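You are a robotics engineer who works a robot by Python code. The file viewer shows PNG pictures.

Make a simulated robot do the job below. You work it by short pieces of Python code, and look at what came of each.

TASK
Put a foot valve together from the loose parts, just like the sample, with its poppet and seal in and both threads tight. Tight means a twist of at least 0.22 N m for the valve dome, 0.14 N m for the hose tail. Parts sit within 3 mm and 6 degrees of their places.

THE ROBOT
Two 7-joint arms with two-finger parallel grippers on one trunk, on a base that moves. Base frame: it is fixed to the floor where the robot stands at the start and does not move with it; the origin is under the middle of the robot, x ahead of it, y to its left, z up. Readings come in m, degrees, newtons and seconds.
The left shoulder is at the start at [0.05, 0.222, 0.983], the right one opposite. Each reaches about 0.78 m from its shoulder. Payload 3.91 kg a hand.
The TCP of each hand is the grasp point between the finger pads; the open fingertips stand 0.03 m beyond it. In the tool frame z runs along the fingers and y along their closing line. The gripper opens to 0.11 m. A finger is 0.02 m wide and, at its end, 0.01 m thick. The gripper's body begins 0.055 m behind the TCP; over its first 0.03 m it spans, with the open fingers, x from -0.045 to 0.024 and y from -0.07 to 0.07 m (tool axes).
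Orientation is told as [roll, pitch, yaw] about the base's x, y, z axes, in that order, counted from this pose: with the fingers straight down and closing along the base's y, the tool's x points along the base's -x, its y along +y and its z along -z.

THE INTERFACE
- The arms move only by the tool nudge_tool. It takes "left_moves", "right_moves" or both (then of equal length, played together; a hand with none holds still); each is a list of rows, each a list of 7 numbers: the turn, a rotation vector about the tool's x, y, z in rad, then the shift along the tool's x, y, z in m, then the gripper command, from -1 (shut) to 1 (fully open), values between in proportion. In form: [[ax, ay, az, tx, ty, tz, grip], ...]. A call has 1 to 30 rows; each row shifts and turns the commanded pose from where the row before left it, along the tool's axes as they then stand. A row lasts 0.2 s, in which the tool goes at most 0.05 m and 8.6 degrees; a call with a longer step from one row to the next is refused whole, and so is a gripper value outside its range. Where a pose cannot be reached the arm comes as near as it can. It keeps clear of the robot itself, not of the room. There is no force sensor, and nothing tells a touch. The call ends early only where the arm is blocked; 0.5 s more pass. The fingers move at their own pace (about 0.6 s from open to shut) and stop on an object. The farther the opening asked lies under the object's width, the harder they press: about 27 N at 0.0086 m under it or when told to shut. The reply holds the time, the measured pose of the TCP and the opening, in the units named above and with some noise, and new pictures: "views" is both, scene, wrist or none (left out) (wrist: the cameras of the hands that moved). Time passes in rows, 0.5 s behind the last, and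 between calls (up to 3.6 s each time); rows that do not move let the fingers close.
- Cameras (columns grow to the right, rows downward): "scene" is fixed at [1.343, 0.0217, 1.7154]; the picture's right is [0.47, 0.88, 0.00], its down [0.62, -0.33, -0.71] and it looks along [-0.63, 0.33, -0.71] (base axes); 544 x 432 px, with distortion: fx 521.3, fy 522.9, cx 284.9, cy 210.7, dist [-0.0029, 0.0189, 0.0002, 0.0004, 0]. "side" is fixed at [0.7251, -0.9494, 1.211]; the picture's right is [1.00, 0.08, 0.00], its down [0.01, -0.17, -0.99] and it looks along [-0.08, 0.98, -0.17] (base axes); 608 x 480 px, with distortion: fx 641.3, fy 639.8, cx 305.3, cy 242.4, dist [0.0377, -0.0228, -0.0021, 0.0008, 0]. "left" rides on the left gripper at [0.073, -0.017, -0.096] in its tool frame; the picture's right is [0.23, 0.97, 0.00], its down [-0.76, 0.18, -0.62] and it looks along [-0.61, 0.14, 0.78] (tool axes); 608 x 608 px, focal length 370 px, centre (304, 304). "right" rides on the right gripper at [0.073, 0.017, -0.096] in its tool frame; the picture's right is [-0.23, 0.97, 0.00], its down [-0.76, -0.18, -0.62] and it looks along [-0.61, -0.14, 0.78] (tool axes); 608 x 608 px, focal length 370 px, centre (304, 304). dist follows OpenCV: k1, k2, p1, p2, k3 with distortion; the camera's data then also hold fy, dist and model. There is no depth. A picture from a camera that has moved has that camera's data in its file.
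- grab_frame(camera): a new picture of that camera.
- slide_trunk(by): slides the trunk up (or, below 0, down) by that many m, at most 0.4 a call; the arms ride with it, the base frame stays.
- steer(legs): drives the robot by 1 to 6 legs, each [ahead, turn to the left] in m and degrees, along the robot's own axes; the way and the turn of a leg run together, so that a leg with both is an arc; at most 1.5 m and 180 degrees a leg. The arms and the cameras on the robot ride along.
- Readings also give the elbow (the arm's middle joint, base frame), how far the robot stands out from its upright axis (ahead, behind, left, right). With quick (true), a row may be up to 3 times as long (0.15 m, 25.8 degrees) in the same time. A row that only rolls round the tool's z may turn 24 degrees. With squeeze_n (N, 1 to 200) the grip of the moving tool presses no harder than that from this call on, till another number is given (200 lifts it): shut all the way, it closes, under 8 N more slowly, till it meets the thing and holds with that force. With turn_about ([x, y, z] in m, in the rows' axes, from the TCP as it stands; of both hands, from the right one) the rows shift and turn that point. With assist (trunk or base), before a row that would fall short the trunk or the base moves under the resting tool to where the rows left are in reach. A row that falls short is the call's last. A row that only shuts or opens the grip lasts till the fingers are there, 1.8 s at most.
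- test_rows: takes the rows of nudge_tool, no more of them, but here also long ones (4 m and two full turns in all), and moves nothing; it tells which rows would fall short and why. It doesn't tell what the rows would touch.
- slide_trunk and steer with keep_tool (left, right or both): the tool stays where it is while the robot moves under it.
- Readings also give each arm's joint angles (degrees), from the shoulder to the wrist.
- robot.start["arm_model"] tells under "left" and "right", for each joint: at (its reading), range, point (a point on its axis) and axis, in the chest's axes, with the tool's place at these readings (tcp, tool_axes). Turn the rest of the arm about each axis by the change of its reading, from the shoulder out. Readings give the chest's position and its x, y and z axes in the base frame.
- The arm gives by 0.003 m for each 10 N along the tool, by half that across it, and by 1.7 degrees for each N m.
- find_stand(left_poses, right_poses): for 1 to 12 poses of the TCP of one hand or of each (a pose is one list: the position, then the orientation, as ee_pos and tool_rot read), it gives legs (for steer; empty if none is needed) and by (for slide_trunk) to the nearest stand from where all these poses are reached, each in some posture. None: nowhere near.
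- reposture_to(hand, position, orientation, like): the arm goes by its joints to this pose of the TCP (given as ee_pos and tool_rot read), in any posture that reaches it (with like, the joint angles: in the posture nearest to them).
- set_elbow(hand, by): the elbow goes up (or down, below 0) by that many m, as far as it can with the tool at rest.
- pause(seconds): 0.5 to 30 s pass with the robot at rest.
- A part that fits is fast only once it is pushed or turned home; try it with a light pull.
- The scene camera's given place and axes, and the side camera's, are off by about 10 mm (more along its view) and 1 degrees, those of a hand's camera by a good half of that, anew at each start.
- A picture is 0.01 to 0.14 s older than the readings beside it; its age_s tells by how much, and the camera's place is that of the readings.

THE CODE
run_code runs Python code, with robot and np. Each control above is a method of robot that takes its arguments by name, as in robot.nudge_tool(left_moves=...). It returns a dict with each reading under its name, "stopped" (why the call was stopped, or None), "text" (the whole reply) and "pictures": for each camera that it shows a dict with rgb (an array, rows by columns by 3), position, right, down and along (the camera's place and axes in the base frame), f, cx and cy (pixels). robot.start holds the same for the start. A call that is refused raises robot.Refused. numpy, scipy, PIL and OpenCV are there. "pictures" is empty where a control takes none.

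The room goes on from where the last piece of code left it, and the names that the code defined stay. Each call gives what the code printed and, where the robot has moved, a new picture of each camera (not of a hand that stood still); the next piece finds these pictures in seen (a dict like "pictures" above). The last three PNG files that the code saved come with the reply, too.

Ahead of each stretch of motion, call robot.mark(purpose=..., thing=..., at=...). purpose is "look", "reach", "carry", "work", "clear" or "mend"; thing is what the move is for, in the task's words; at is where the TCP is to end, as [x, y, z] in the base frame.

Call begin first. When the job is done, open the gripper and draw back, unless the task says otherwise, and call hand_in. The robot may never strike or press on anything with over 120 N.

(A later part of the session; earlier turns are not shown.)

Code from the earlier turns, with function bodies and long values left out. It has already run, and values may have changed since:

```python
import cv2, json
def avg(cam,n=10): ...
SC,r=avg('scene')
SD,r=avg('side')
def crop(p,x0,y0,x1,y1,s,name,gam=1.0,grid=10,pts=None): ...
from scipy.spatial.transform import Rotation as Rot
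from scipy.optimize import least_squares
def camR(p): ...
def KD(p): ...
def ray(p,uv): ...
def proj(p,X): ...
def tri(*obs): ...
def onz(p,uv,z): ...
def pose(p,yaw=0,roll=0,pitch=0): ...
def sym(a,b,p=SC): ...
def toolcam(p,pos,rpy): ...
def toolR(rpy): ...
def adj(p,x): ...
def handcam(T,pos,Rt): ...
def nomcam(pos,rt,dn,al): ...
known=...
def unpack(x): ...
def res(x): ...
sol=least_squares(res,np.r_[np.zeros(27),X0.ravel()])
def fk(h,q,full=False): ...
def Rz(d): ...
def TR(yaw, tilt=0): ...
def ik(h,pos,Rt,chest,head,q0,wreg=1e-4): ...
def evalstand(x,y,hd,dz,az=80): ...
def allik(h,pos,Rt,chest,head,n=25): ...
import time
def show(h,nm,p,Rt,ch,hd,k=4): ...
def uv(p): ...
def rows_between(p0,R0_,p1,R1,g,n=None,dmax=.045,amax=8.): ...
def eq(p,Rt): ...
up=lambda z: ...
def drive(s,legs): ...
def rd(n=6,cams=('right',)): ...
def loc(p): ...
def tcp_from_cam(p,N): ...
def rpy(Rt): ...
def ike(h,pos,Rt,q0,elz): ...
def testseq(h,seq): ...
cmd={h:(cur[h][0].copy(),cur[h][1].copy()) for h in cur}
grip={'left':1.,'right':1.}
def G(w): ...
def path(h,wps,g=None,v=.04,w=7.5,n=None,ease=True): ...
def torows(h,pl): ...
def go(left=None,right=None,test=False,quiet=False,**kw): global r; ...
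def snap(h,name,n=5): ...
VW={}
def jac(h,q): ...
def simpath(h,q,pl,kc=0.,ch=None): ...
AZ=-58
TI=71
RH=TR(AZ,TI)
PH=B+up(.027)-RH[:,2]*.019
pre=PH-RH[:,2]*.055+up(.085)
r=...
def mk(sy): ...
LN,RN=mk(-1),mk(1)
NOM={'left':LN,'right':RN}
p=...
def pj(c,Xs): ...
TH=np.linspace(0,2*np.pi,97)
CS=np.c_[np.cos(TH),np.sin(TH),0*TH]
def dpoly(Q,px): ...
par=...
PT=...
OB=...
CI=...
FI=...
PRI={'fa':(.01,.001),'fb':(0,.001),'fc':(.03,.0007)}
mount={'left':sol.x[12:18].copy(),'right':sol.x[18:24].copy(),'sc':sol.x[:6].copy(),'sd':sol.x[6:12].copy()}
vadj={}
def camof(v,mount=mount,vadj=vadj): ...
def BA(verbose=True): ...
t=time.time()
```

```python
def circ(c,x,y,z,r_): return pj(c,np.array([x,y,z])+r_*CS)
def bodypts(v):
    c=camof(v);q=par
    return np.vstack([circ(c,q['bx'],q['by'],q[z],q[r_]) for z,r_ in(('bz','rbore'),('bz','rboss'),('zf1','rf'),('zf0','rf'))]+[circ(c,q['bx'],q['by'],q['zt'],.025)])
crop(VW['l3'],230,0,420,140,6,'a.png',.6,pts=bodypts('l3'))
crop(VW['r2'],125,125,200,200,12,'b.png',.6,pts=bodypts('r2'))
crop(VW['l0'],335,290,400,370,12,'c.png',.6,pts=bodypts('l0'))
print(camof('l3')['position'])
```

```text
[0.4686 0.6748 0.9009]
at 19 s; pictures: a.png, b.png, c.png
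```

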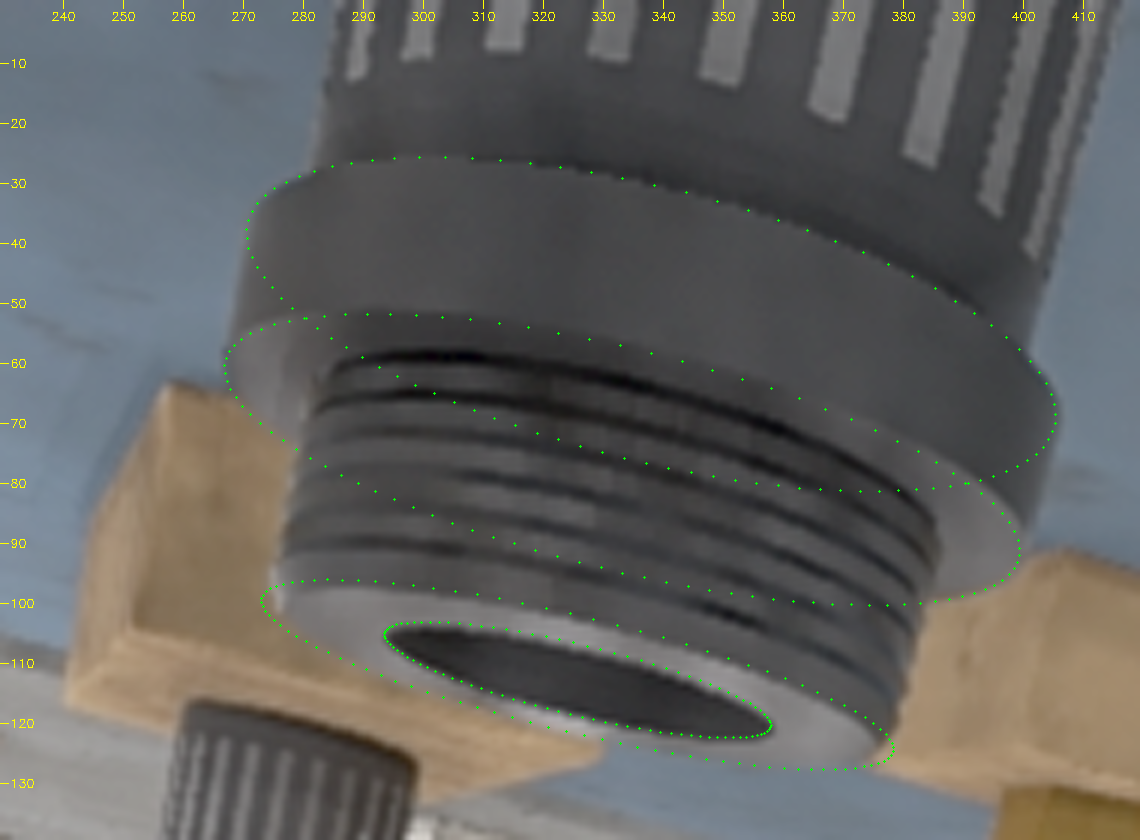

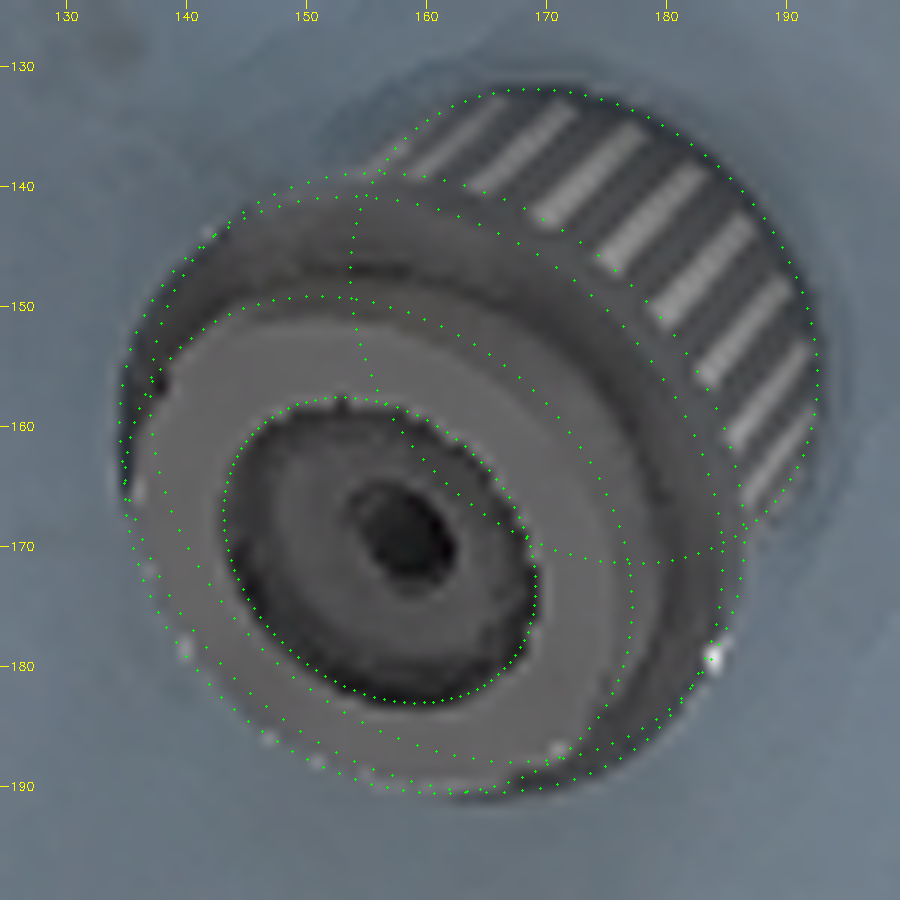

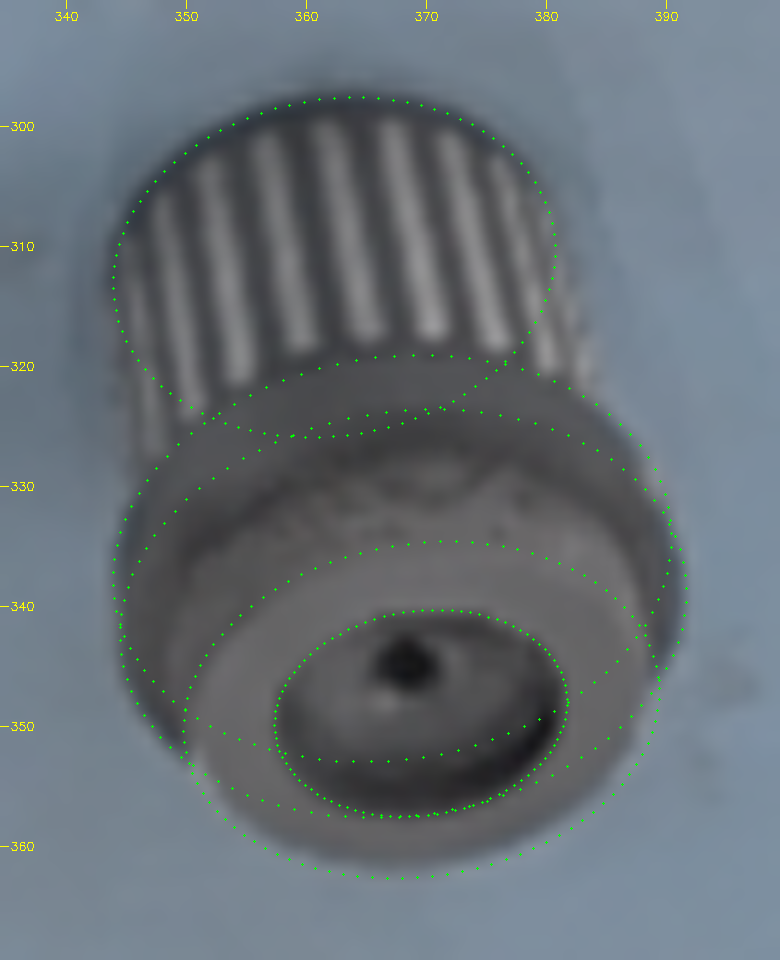

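```python
CI=[c for c in CI if c[1]!=('bx','by','zf1','rboss')]
BA(False)
def sync(h,v): 
    e=vadj.get(v,np.zeros(6));cmd[h]=(VW[v]['tcp'].copy(),VW[v]['Rt'].copy())
sync('right','r3b');sync('left','l3')
POP=np.array([par['px'],par['py'],par['pz']])
p0,R0_=cmd['left']
pll=[(p0,R0_@Rot.from_rotvec([0,0,-np.radians(a)]).as_matrix(),G(.085)) for a in np.cumsum([12,22.3,22.3,22.3,22.3,22.3,22.3,22.2,12])]
plr=path('right',[(POP+up(.045),TR(-10))],g=G(.03),n=9)
print(go(left=pll,right=plr,test=True))
robot.mark(purpose='reach',thing='valve body and poppet',at=list(POP+up(.014)))
go(left=pll,right=plr);snap('right','r4');snap('left','l4');
```

```text
cost 57.06449853464385
{'zt': 0.801, 'zb': 0.8299, 'bx': 0.5813, 'by': 0.5295, 'bz': 0.8716, 'rbore': 0.0147, 'rboss': 0.0237, 'rf': 0.0292, 'zf1': 0.858, 'zf0': 0.8496, 'px': 0.8917, 'py': 0.4114, 'pz': 0.8523, 'pzd': 0.8337, 'prd': 0.0185, 'prk': 0.0061, 'tx': 0.8169, 'ty': 0.384, 'tz': 0.878, 'tro': 0.0112, 'tri': 0.0089, 'dx': 0.9869, 'dy': 0.5288, 'dz': 0.8682, 'dR': 0.0291, 'dsh': 0.8426, 'dro': 0.0179, 'dri': 0.0128, 'sx': 0.8631, 'sy': 0.6258, 'sz': 0.8179, 'b1x': 0.9338, 'b1y': 0.3973, 'b2x': 0.7941, 'b2y': 0.3466, 'b3x': 0.7746, 'b3y': 0.3989, 'b4x': 0.9148, 'b4y': 0.4492, 'stx': 0.7414, 'sty': 0.2368, 'stz': 1.0164, 's1x': 0.8099, 's1y': 0.1898, 's2x': 0.7267, 's2y': 0.155, 's3x': 0.6734, 's3y': 0.2824, 's4x': 0.7559, 's4y': 0.3171, 'zs': 0.8388, 'c1x': 10.4787, 'c1y': 9.944, 'fa': 0.0097, 'fb': 0.0012, 'fc': 0.0298}
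{'left': array([ 0.0021,  0.0084, -0.0018, -0.0042, -0.0013,  0.0004]), 'right': array([ 0.0035,  0.0038, -0.0014, -0.0005, -0.0051, -0.0024]), 'sc': array([ 0.0166,  0.0066, -0.0042,  0.0048, -0.0018,  0.0051]), 'sd': array([ 0.0046, -0.0008, -0.01  ,  0.0005,  0.0002, -0.0067])}
every row is in reach
left n 9 cmd [0.5439 0.5891 0.9354] meas [0.5447 0.5892 0.9352] err mm [ 0.8  0.1 -0.2] rot err [-0.13  0.25 -0.01] open 0.0851
   q [80.7, 34.9, -96.0, 112.8, 141.8, -28.3, 110.6] elbow [0.1949, 0.8722, 1.0397] chest [0.2712, 0.3971, 1.081] t 21.2
right n 9 cmd [0.8917 0.4114 0.8973] meas [0.8942 0.4106 0.8981] err mm [ 2.5 -0.8  0.9] rot err [ 0.    0.08 -0.43] open 0.03
   q [105.3, 74.8, -107.4, 89.9, -85.9, 87.5, -107.4] elbow [0.7418, 0.1658, 1.099] chest [0.2712, 0.3971, 1.081] t 21.2
at 21 s; pictures: scene, right, left, side
```

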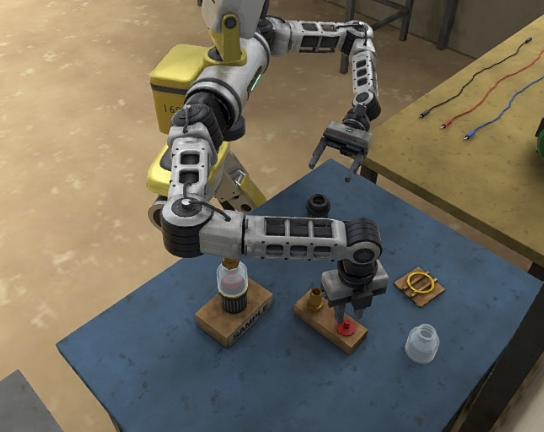

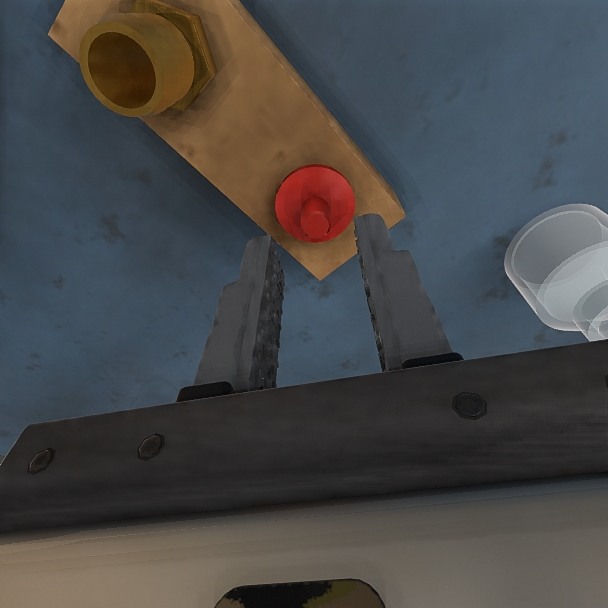

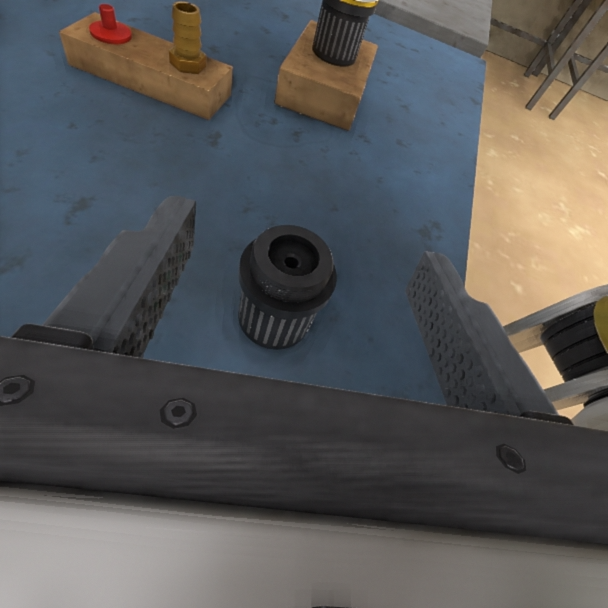

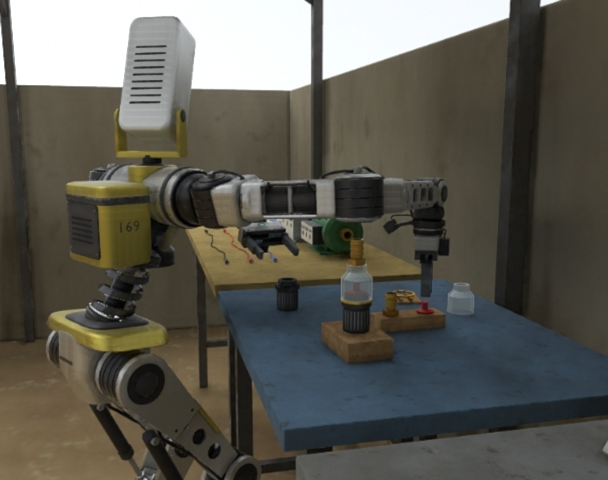

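```python
for k in('c1x','c1y'): par.pop(k,None)
PT.pop('tabc',None)
print(r['right_ee_pos'],r['right_tool_rot'],r['left_ee_pos'])
def poppts(v):
    c=camof(v);q=par
    return np.vstack([circ(c,q['px'],q['py'],q['pz'],q['prk']),circ(c,q['px'],q['py'],q['pzd'],q['prd'])]+[pj(c,[[q[a] for a in PT[k]] for k in('b1','b2','b3','b4')])])
crop(VW['r4'],240,150,420,290,6,'a.png',.8,pts=poppts('r4'))
crop(VW['l4'],225,215,350,355,7,'b.png',.55,pts=bodypts('l4'))
crop(VW['l4'],50,0,390,135,3,'c.png',.8,pts=poppts('l4'),grid=20)
```

```text
[0.8946, 0.4112, 0.899] [-0.1, 0.0, -10.3] [0.5443, 0.5901, 0.9346]
at 21 s; pictures: a.png, b.png, c.png
```

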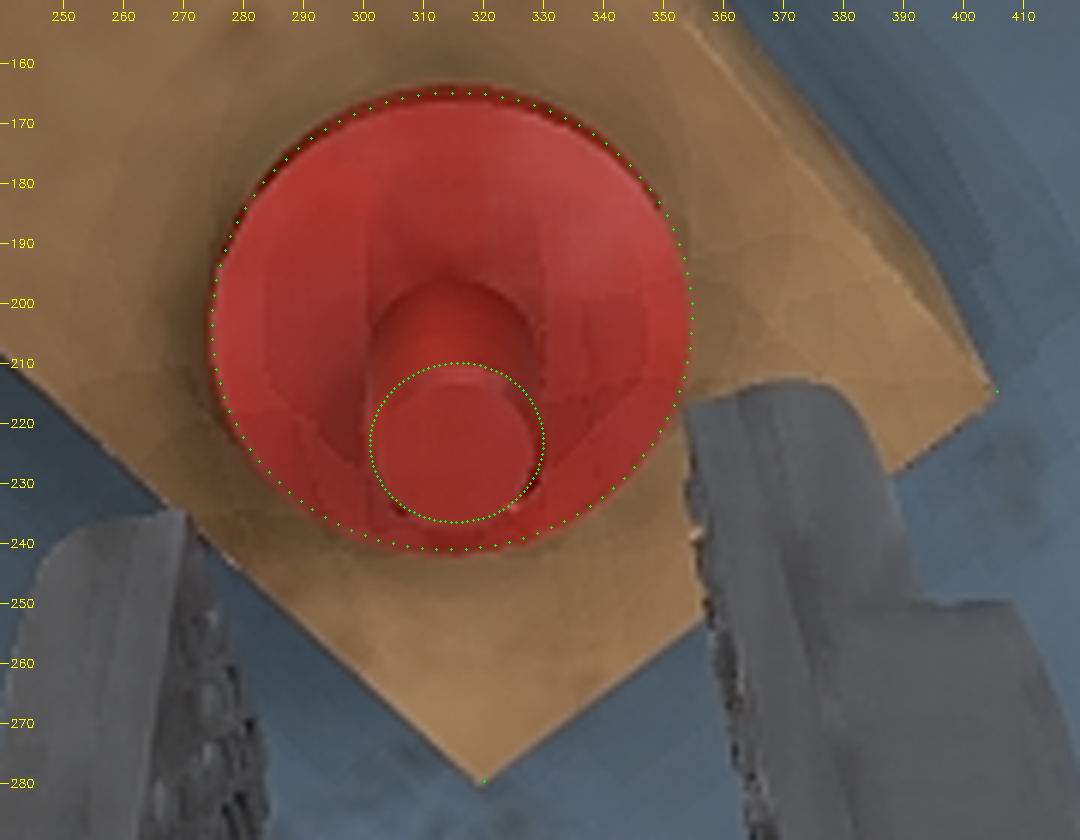

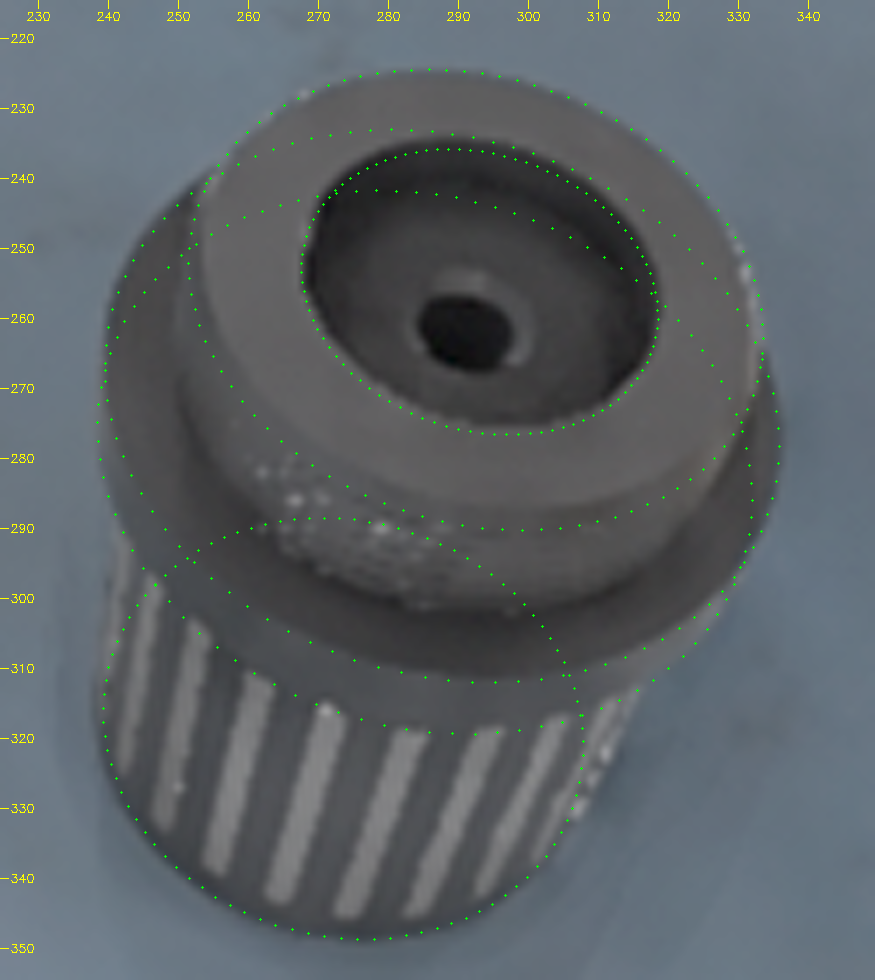

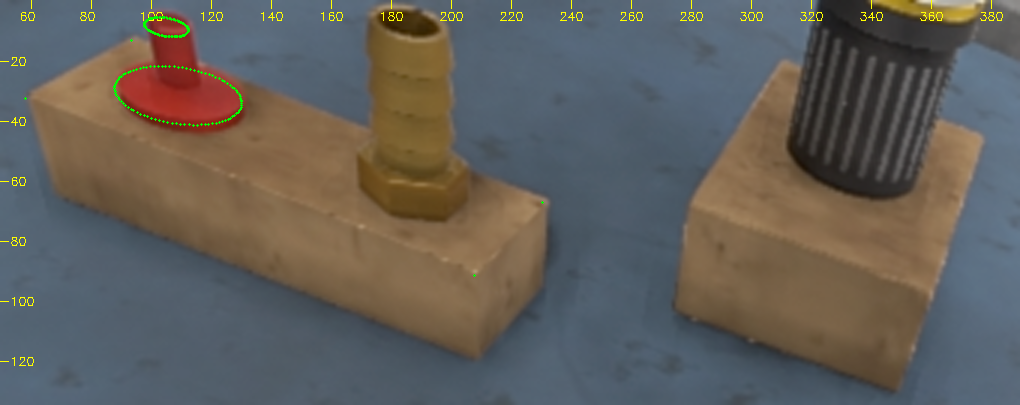

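```python
par.update(rs=.025,rh=.0045,zh=.862)
PT['hole']=('bx','by','zh')
OB['r4']=dict(b1=(319.5,280.3),b4=(405.5,215.5))
OB['l4']=dict(b4=(59.7,30.7),b1=(94,12.3),b2=(232.3,66.5),b3=(208.7,90),b3b=(209,119),b4b=(68,65),pop=(106,7),s4=(279.7,67.5),s3=(360,97),s3b=(348.5,129.5),s4b=(274.5,104),s2=(377,45),s1=(310.5,20))
OB['l0']['hole']=(368.3,345);OB['r2']['hole']=(158.3,169.2)
CI+=[('r4',('px','py','pzd','prd'),[(275,204),(355.3,203),(315,166.2),(314,242)]),('r4',('px','py','pz','prk'),[(301.7,224),(329.7,224),(315.5,212),(315,237.3)]),
('l4',('bx','by','bz','rbore'),[(268,252),(318.3,258),(289,234.2),(297,275)]),('l4',('bx','by','zt','rs'),[(238,316),(250,339),(277,348.7),(300,339)]),
('l4',('bx','by','zf1','rf'),[(239,270),(243,250),(336,277)]),('l4',('bx','by','zh','rh'),[(284,261),(298,263),(290,256.5),(292,267.7)]),('l4',('bx','by','bz','rboss'),[(287,224.3),(253.5,250),(332.3,262),(299,287)])]
FI+=[('right',.03,1,-1,(270,234.3),None),('right',.03,1,1,(353.5,216.7),None)]
BA();print(vadj)
```

```text
cost 71.43656176172604
  big l3 [ 0.5 -0.9  0.8  0.7 -0.3 -0.7 -2.9  0.9 -2.3 -0.6  0.2 -0.2  1.7  0.4 -0.1 -0.4  0.8 -0.7  1.1 -0.4  1.4 -0.6 -1.1  2.4]
  big ('l3', 'bz', 'rbore') [ 0.1 -0.3  0.3  0.3  1.7 -2.  -2.4 -1.5]
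  big ('l3', 'bz', 'rboss') [-0.7 -2.7 -2.6  0.1  2.7]
{'zt': 0.801, 'zb': 0.8302, 'bx': 0.5818, 'by': 0.5293, 'bz': 0.8717, 'rbore': 0.0147, 'rboss': 0.0228, 'rf': 0.0294, 'zf1': 0.858, 'zf0': 0.8497, 'px': 0.8918, 'py': 0.4112, 'pz': 0.8527, 'pzd': 0.834, 'prd': 0.0185, 'prk': 0.006, 'tx': 0.8169, 'ty': 0.3838, 'tz': 0.8783, 'tro': 0.0112, 'tri': 0.0089, 'dx': 0.9871, 'dy': 0.5287, 'dz': 0.8684, 'dR': 0.0291, 'dsh': 0.8428, 'dro': 0.0179, 'dri': 0.0128, 'sx': 0.8634, 'sy': 0.6256, 'sz': 0.8181, 'b1x': 0.9338, 'b1y': 0.397, 'b2x': 0.7939, 'b2y': 0.3462, 'b3x': 0.7748, 'b3y': 0.3983, 'b4x': 0.9149, 'b4y': 0.449, 'stx': 0.7413, 'sty': 0.2366, 'stz': 1.0168, 's1x': 0.809, 's1y': 0.1887, 's2x': 0.7268, 's2y': 0.1545, 's3x': 0.6741, 's3y': 0.2817, 's4x': 0.7552, 's4y': 0.3169, 'zs': 0.8391, 'fa': 0.0097, 'fb': 0.0012, 'fc': 0.0295, 'rs': 0.0259, 'rh': 0.0042, 'zh': 0.8643}
{'left': array([ 0.0036,  0.0076, -0.0019, -0.0041, -0.0012,  0.0002]), 'right': array([ 0.0039,  0.0046, -0.0014, -0.0006, -0.0051, -0.0028]), 'sc': array([ 0.0161,  0.0049, -0.0052,  0.0035, -0.0024,  0.007 ]), 'sd': array([ 0.0045, -0.0012, -0.011 , -0.0009,  0.0004, -0.0065])}
{'l0': array([-0.0001, -0.0002, -0.0004,  0.    , -0.0001,  0.0002]), 'l3': array([ 0.0006,  0.0004,  0.0006,  0.0006,  0.0002, -0.0003]), 'r1': array([ 0.0001, -0.0005,  0.0006,  0.0001,  0.0001,  0.0001]), 'r2': array([-0.0006,  0.0001, -0.0005,  0.    , -0.0004,  0.    ]), 'r3': array([-0.    ,  0.0004,  0.    , -0.0003,  0.0001,  0.0003]), 'l4': array([ 0.0002,  0.0002,  0.0005,  0.    ,  0.0001, -0.0002]), 'r4': array([-0.    ,  0.    ,  0.0001, -0.0003, -0.    , -0.0001])}
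at 21 s; pictures: none, as the robot has not moved
```

```python
sync('left','l4');sync('right','r4')
B=np.array([par['bx'],par['by'],par['zt']]);POP=np.array([par['px'],par['py'],par['pz']])
RH=TR(AZ,TI)@Rot.from_rotvec([0,0,np.pi]).as_matrix();PH=B+up(.0285)-RH[:,2]*.019
pll=path('left',[(PH-RH[:,2]*.018+up(.018),RH),(PH,RH)],g=G(.072),v=.02)
plr=path('right',[(np.r_[POP[:2],.8685],TR(-10))],g=G(.024),n=len(pll))
print(PH,go(left=pll,right=plr,test=True))
go(left=pll,right=plr);snap('right','r5');snap('left','l5');
def intool(v,Xw): return (np.array(Xw)-VW[v]['tcp'])@VW[v]['Rt']
print('knob in tool',intool('r5',POP),'body in tool',intool('l5',B+up(.0285)))
crop(VW['r5'],240,170,420,330,6,'a.png',.8,pts=poppts('r5'))
```

```text
[0.5723 0.5445 0.8357] every row is in reach
left n 8 cmd [0.5723 0.5445 0.8357] meas [0.5737 0.5442 0.836 ] err mm [ 1.4 -0.4  0.3] rot err [ 0.17 -0.26 -0.26] open 0.0721
   q [67.1, 23.3, -98.6, 101.4, 135.8, -23.7, 102.7] elbow [0.239, 0.8428, 0.9687] chest [0.2713, 0.3971, 1.0811] t 23.3
right n 8 cmd [0.8918 0.4112 0.8685] meas [0.8888 0.4109 0.8686] err mm [-3.  -0.3  0.1] rot err [-0.1   0.16  0.21] open 0.0241
   q [101.7, 75.1, -108.4, 90.9, -87.0, 83.1, -107.3] elbow [0.7408, 0.1659, 1.0949] chest [0.2713, 0.3971, 1.0811] t 23.3
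knob in tool [-0.003   0.0009  0.0158] body in tool [-0.0006  0.0009  0.0181]
at 23 s; pictures: scene, right, left, side, a.png
```

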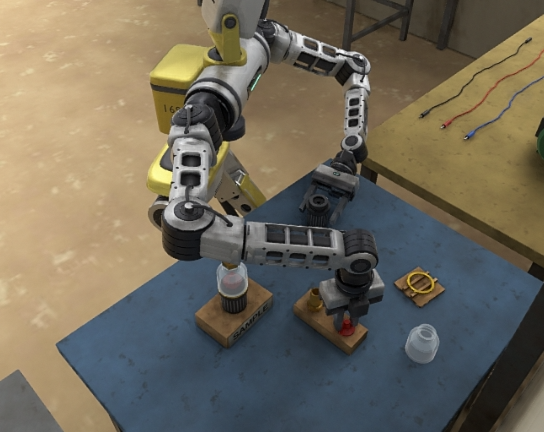

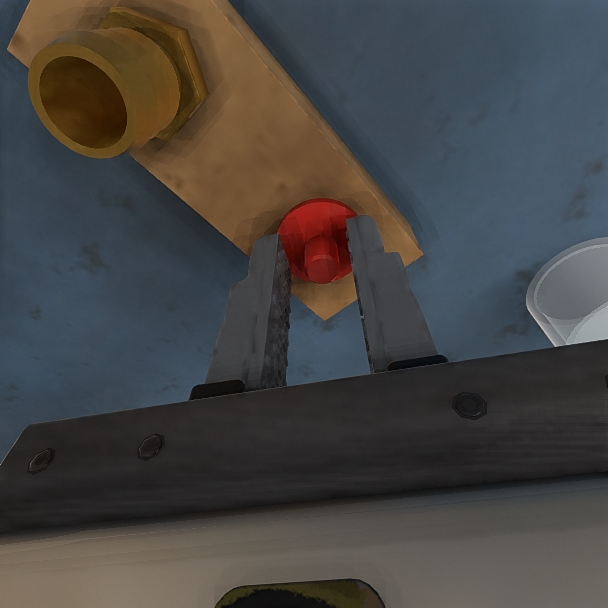

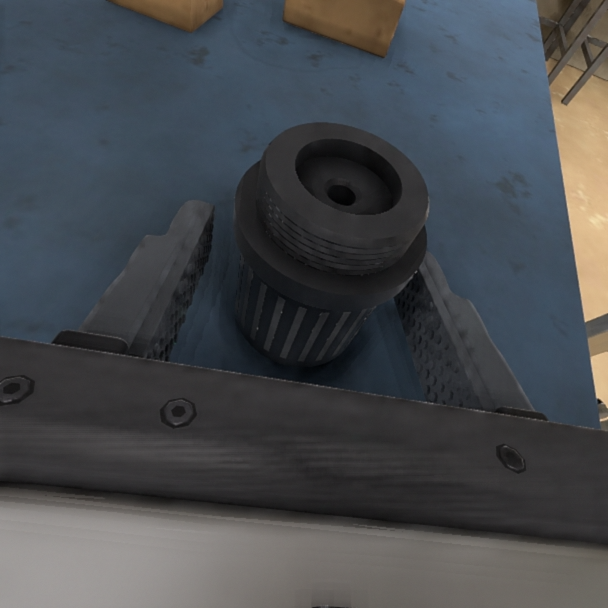

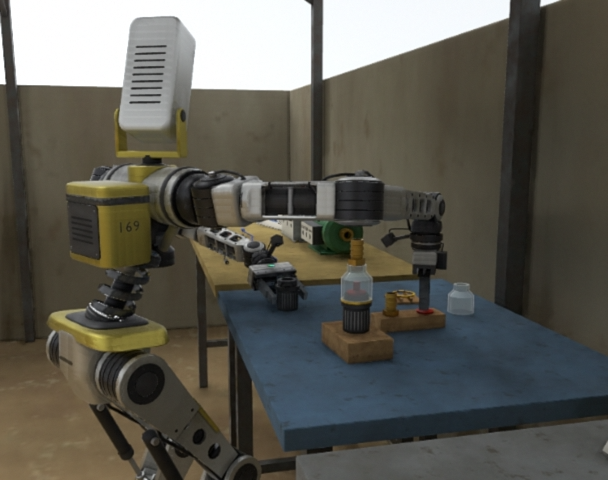

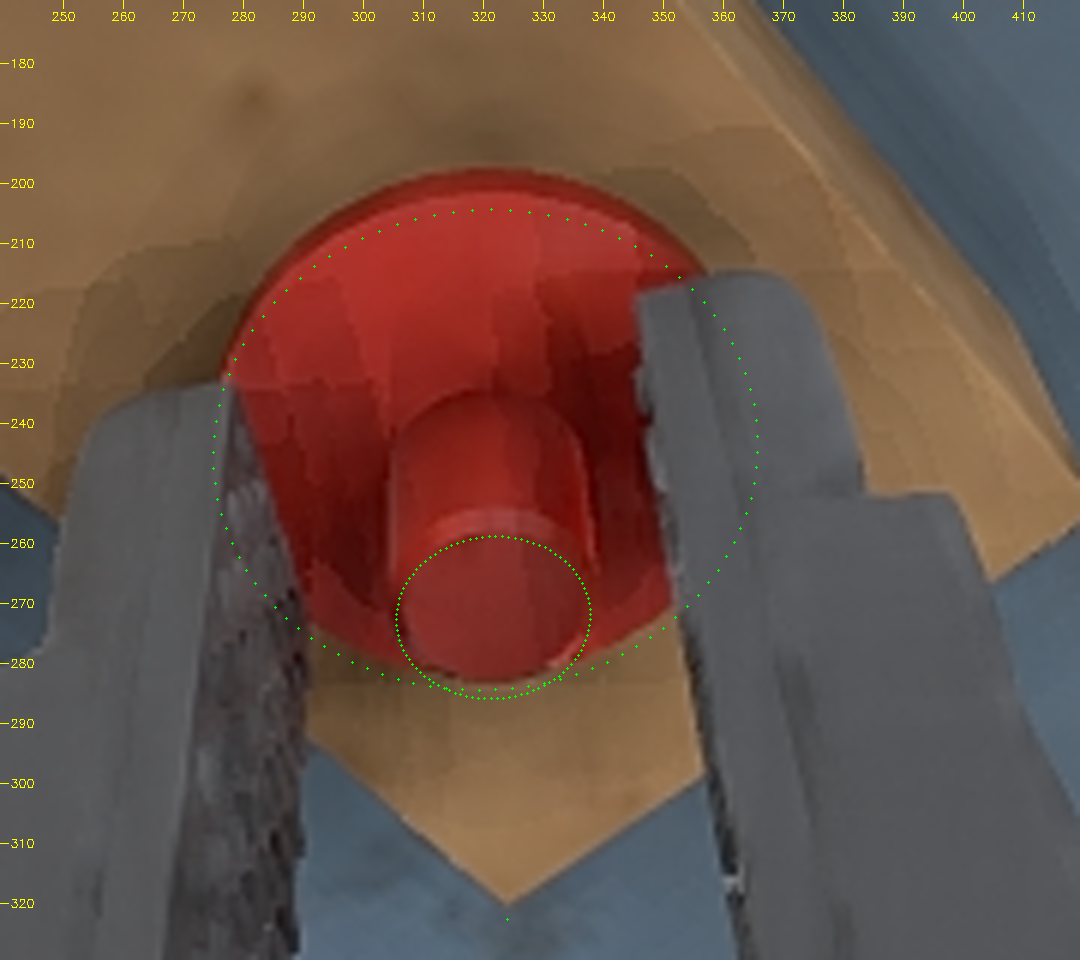

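```python
print(r['right_ee_pos'],r['left_ee_pos'])
# restore the pure commanded chain for the right hand (true pose is about chain - 0.3 mm)
cmd['right']=(cmd['right'][0]+[-0.0015,0,0],cmd['right'][1])
p,Rt=cmd['right'];p2=p+Rt@[-0.0013,0.0006,0]
pl_,Rl=cmd['left']
robot.mark(purpose='reach',thing='valve body and poppet',at=list(p2))
plr=[(p2,Rt,grip['right'])]+[(p2,Rt,-1.)]*3
pll=[(pl_,Rl,G(.06))]+[(pl_,Rl,-1.)]*3
go(left=pll,right=plr);snap('right','r6');snap('left','l6');
crop(VW['r6'],240,170,420,330,6,'a.png',.8)
crop(VW['l6'],210,100,450,380,4,'b.png',.55)
```

```text
[0.8894, 0.4105, 0.8692] [0.5742, 0.5447, 0.8362]
left n 4 cmd [0.5723 0.5445 0.8357] meas [0.5738 0.5441 0.836 ] err mm [ 1.5 -0.4  0.3] rot err [ 0.2  -0.28 -0.25] open 0.0509
   q [67.1, 23.3, -98.6, 101.4, 135.8, -23.7, 102.7] elbow [0.239, 0.8428, 0.9687] chest [0.2713, 0.3972, 1.0811] t 24.4
right n 4 cmd [0.8917 0.4115 0.8685] meas [0.8923 0.4107 0.8699] err mm [ 0.6 -0.8  1.4] rot err [-0.16  0.06  0.33] open 0.0115
   q [101.6, 74.8, -108.4, 90.2, -86.9, 83.0, -107.7] elbow [0.7439, 0.1665, 1.0937] chest [0.2713, 0.3972, 1.0811] t 24.4
at 24 s; pictures: scene, right, left, side, a.png, b.png
```

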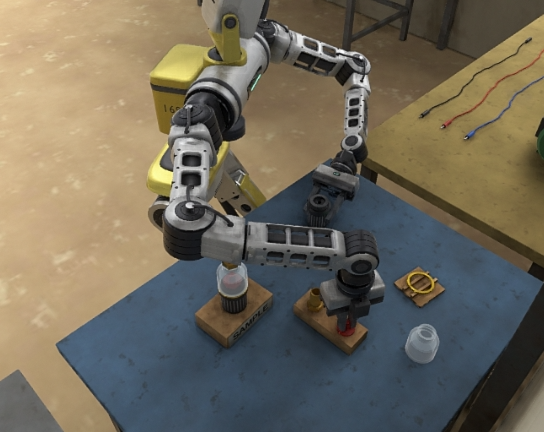

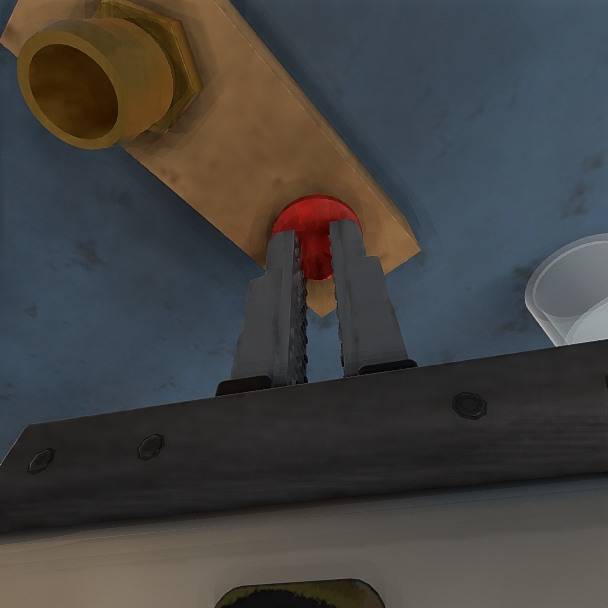

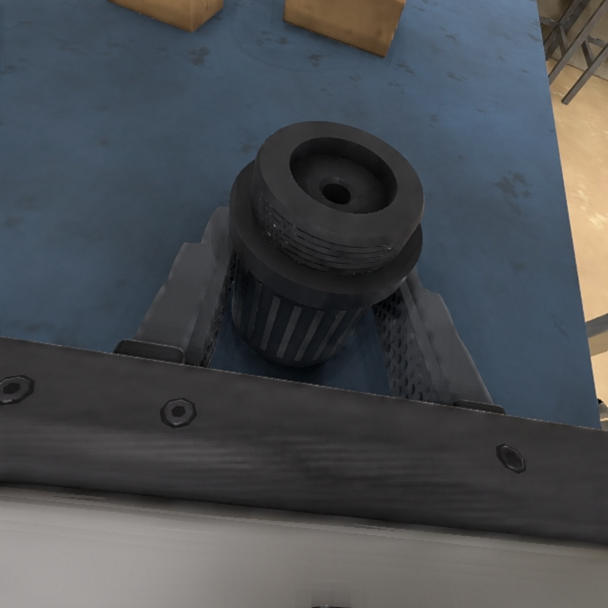

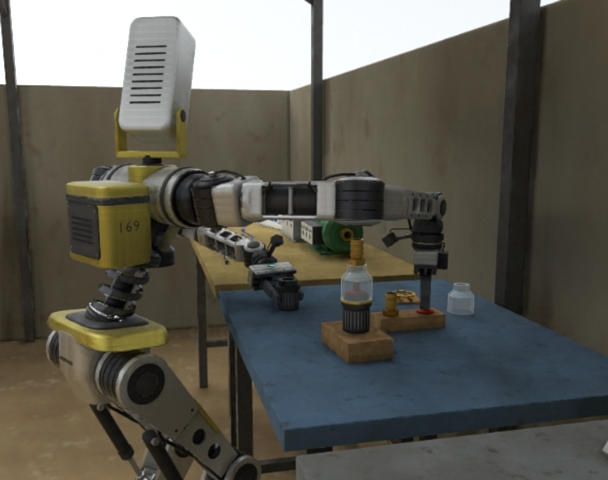

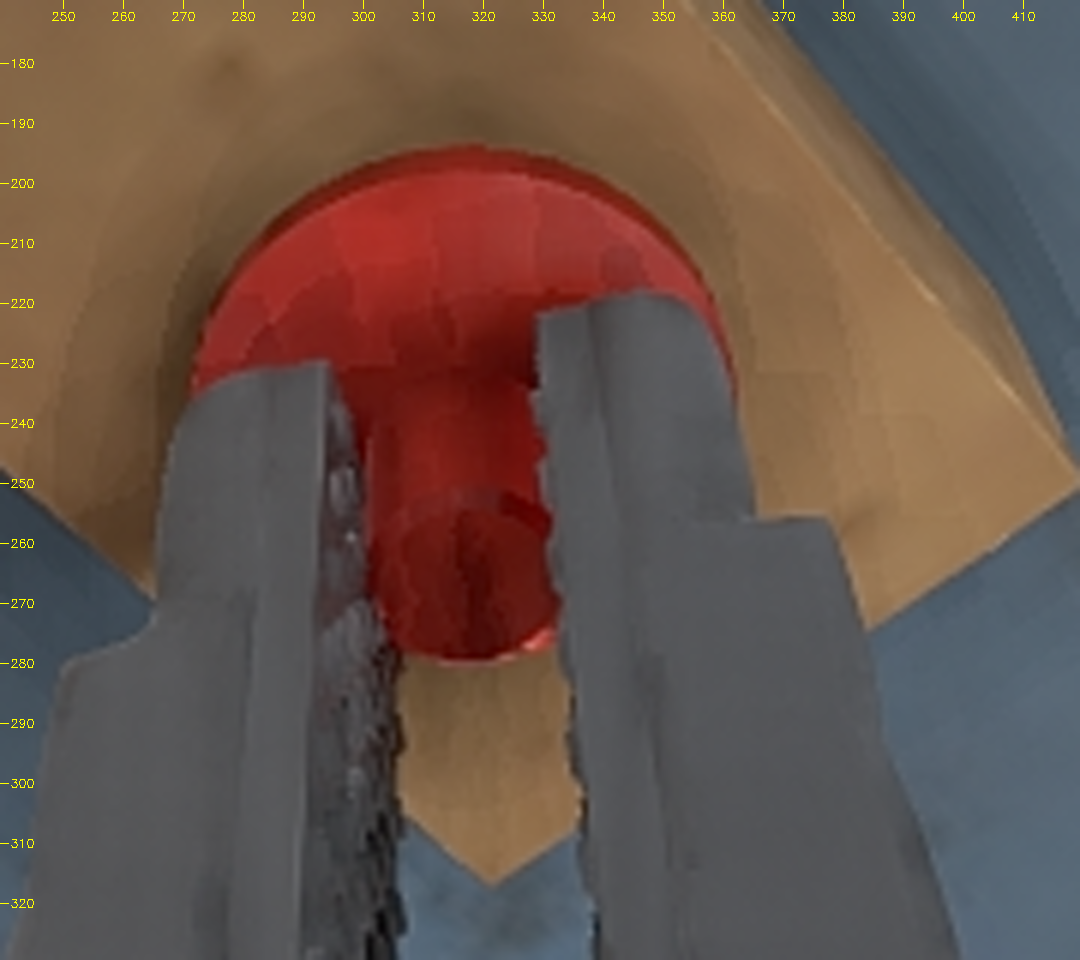

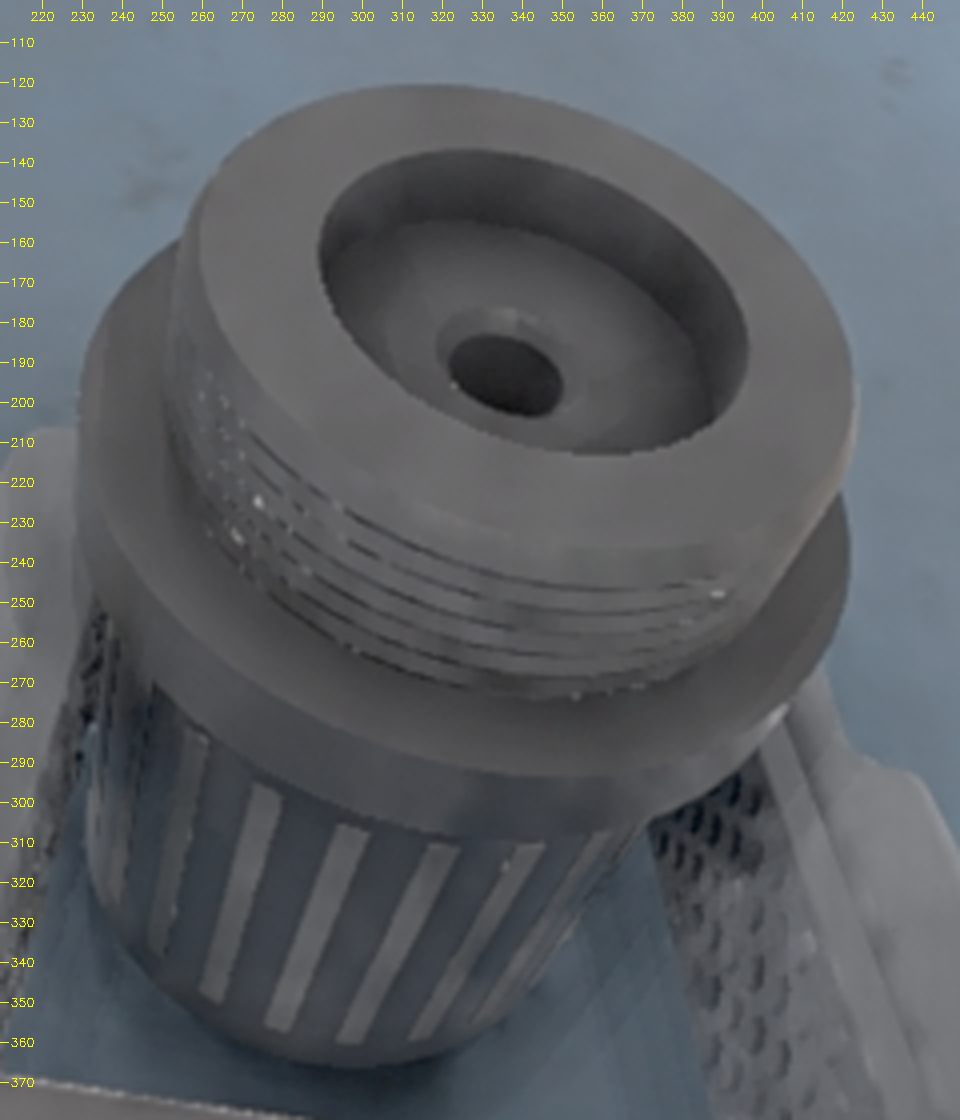

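```python
def edgefit(v,c3,rad,arcs=None,win=4,n=48,chan=None,minstr=3,cam=None,sign=0):
    "edge points near a projected level circle; arcs = world azimuth ranges (deg)"
    c=cam or camof(v);im=cv2.GaussianBlur(VW[v]['rgb'].astype(np.float32),(0,0),.7);out=[]
    from scipy.ndimage import map_coordinates
    for a in np.arange(0,360,360/n):
        if arcs and not any((a-lo)%360<=(hi-lo)%360 for lo,hi in arcs): continue
        u_=lambda t,rr:pj(c,np.array(c3)+rr*np.array([np.cos(np.radians(t)),np.sin(np.radians(t)),0]))[0]
        p=u_(a,rad);t=u_(a+1,rad)-u_(a-1,rad);t/=np.linalg.norm(t);nn=np.array([t[1],-t[0]])
        if nn@(u_(a,rad*1.05)-p)<0: nn=-nn
        s=np.arange(-win,win+.01,.25);prof=0
        for k in(-1,0,1):
            xy=p+s[:,None]*nn+k*t;prof=prof+np.array([map_coordinates(im[...,ch],[xy[:,1],xy[:,0]],order=1) for ch in range(3)])/3
        g=np.gradient(prof,.25,axis=1);g=np.linalg.norm(g,axis=0) if not sign else sign*g.sum(0)/1.7
        i=g.argmax()
        if 1<i<len(s)-2 and g[i]>minstr:
            w=np.clip(g[max(0,i-4):i+5]-.6*g[i],0,None);out.append(p+nn*(w@s[max(0,i-4):i+5]/w.sum()))
    return np.array(out)
def fitaxis(v,items,x0,free=(0,1),cam=None):
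    "items: (dz,r,px). fit axis point x0 (x,y,z)"
    c=cam or camof(v);x0=np.array(x0,float);free=list(free)
    def f(z):
        x=x0.copy();x[free]=z;return np.concatenate([dpoly(pj(c,x+up(dz)+rr*CS),px) for dz,rr,px in items])
    s=least_squares(f,x0[free],loss='soft_l1',f_scale=.5,x_scale=.001);x=x0.copy();x[free]=s.x
    return x,round(float(np.median(np.abs(s.fun))),2),len(s.fun)
BT=np.array([par['bx'],par['by'],par['bz']])
for v in('l5','l6'):
    x=BT.copy()
    for win in(8,3):
        e1=edgefit(v,x,par['rbore'],win=win,sign=1);e2=edgefit(v,x+up(par['zf1']-par['bz']),par['rf'],arcs=[(10,50),(190,240)],win=win);e3=edgefit(v,x,par['rboss'],arcs=[(240,10)],win=win)
        x,m,n=fitaxis(v,[(0,par['rbore'],e1),(par['zf1']-par['bz'],par['rf'],e2),(0,par['rboss'],e3)],x,free=(0,1,2) if win==3 else (0,1))
    print(v,x,m,n,fitaxis(v,[(0,par['rbore'],e1),(0,par['rboss'],e3)],BT))
crop(VW['l6'],210,100,450,380,4,'b.png',.55,pts=np.vstack([e1,e2,e3]))
BTl=fitaxis('l6',[(0,par['rbore'],e1),(0,par['rboss'],e3)],BT)[0]
p0=cmd['right'][0];tgt=np.r_[BTl[:2],0.942]
plr=path('right',[(p0+up(.04),TR(-10)),(p0+[-.05,.025,.095],TR(-10)),(tgt+[.04,-.015,.025],TR(-13)),(tgt,TR(-13))],v=.033)
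print(go(right=plr,test=True),simpath('right',r['right_joint angles'],plr)[-1])
robot.mark(purpose='carry',thing='poppet',at=list(np.r_[BTl[:2],0.91]))
go(right=plr);snap('right','r7');snap('left','l7');
crop(VW['r7'],220,100,440,330,5,'a.png',.6)
crop(VW['l7'],230,0,470,260,4,'b.png',.55)
```

```text
l5 [0.5807 0.5303 0.872 ] 0.38 75 (array([0.5808, 0.5299, 0.8717]), 0.5, 66)
l6 [0.582 0.531 0.872] 0.42 75 (array([0.5822, 0.5306, 0.8717]), 0.52, 66)
every row is in reach (array([ 110.5349,   46.4282, -100.3756,  132.1269,  -76.3911,   84.1535,  -35.3841]), array([0.7582, 0.3032, 1.1566]))
right n 14 cmd [0.5822 0.5306 0.942 ] meas [0.5825 0.5294 0.9444] err mm [ 0.4 -1.2  2.4] rot err [-0.1  -0.35  0.22] open 0.0115
   q [110.8, 46.4, -100.2, 132.2, -76.1, 84.5, -35.6] elbow [0.7563, 0.3042, 1.1583] chest [0.2717, 0.3959, 1.0827] t 27.7
at 28 s; pictures: scene, right, side, a.png, b.png
```

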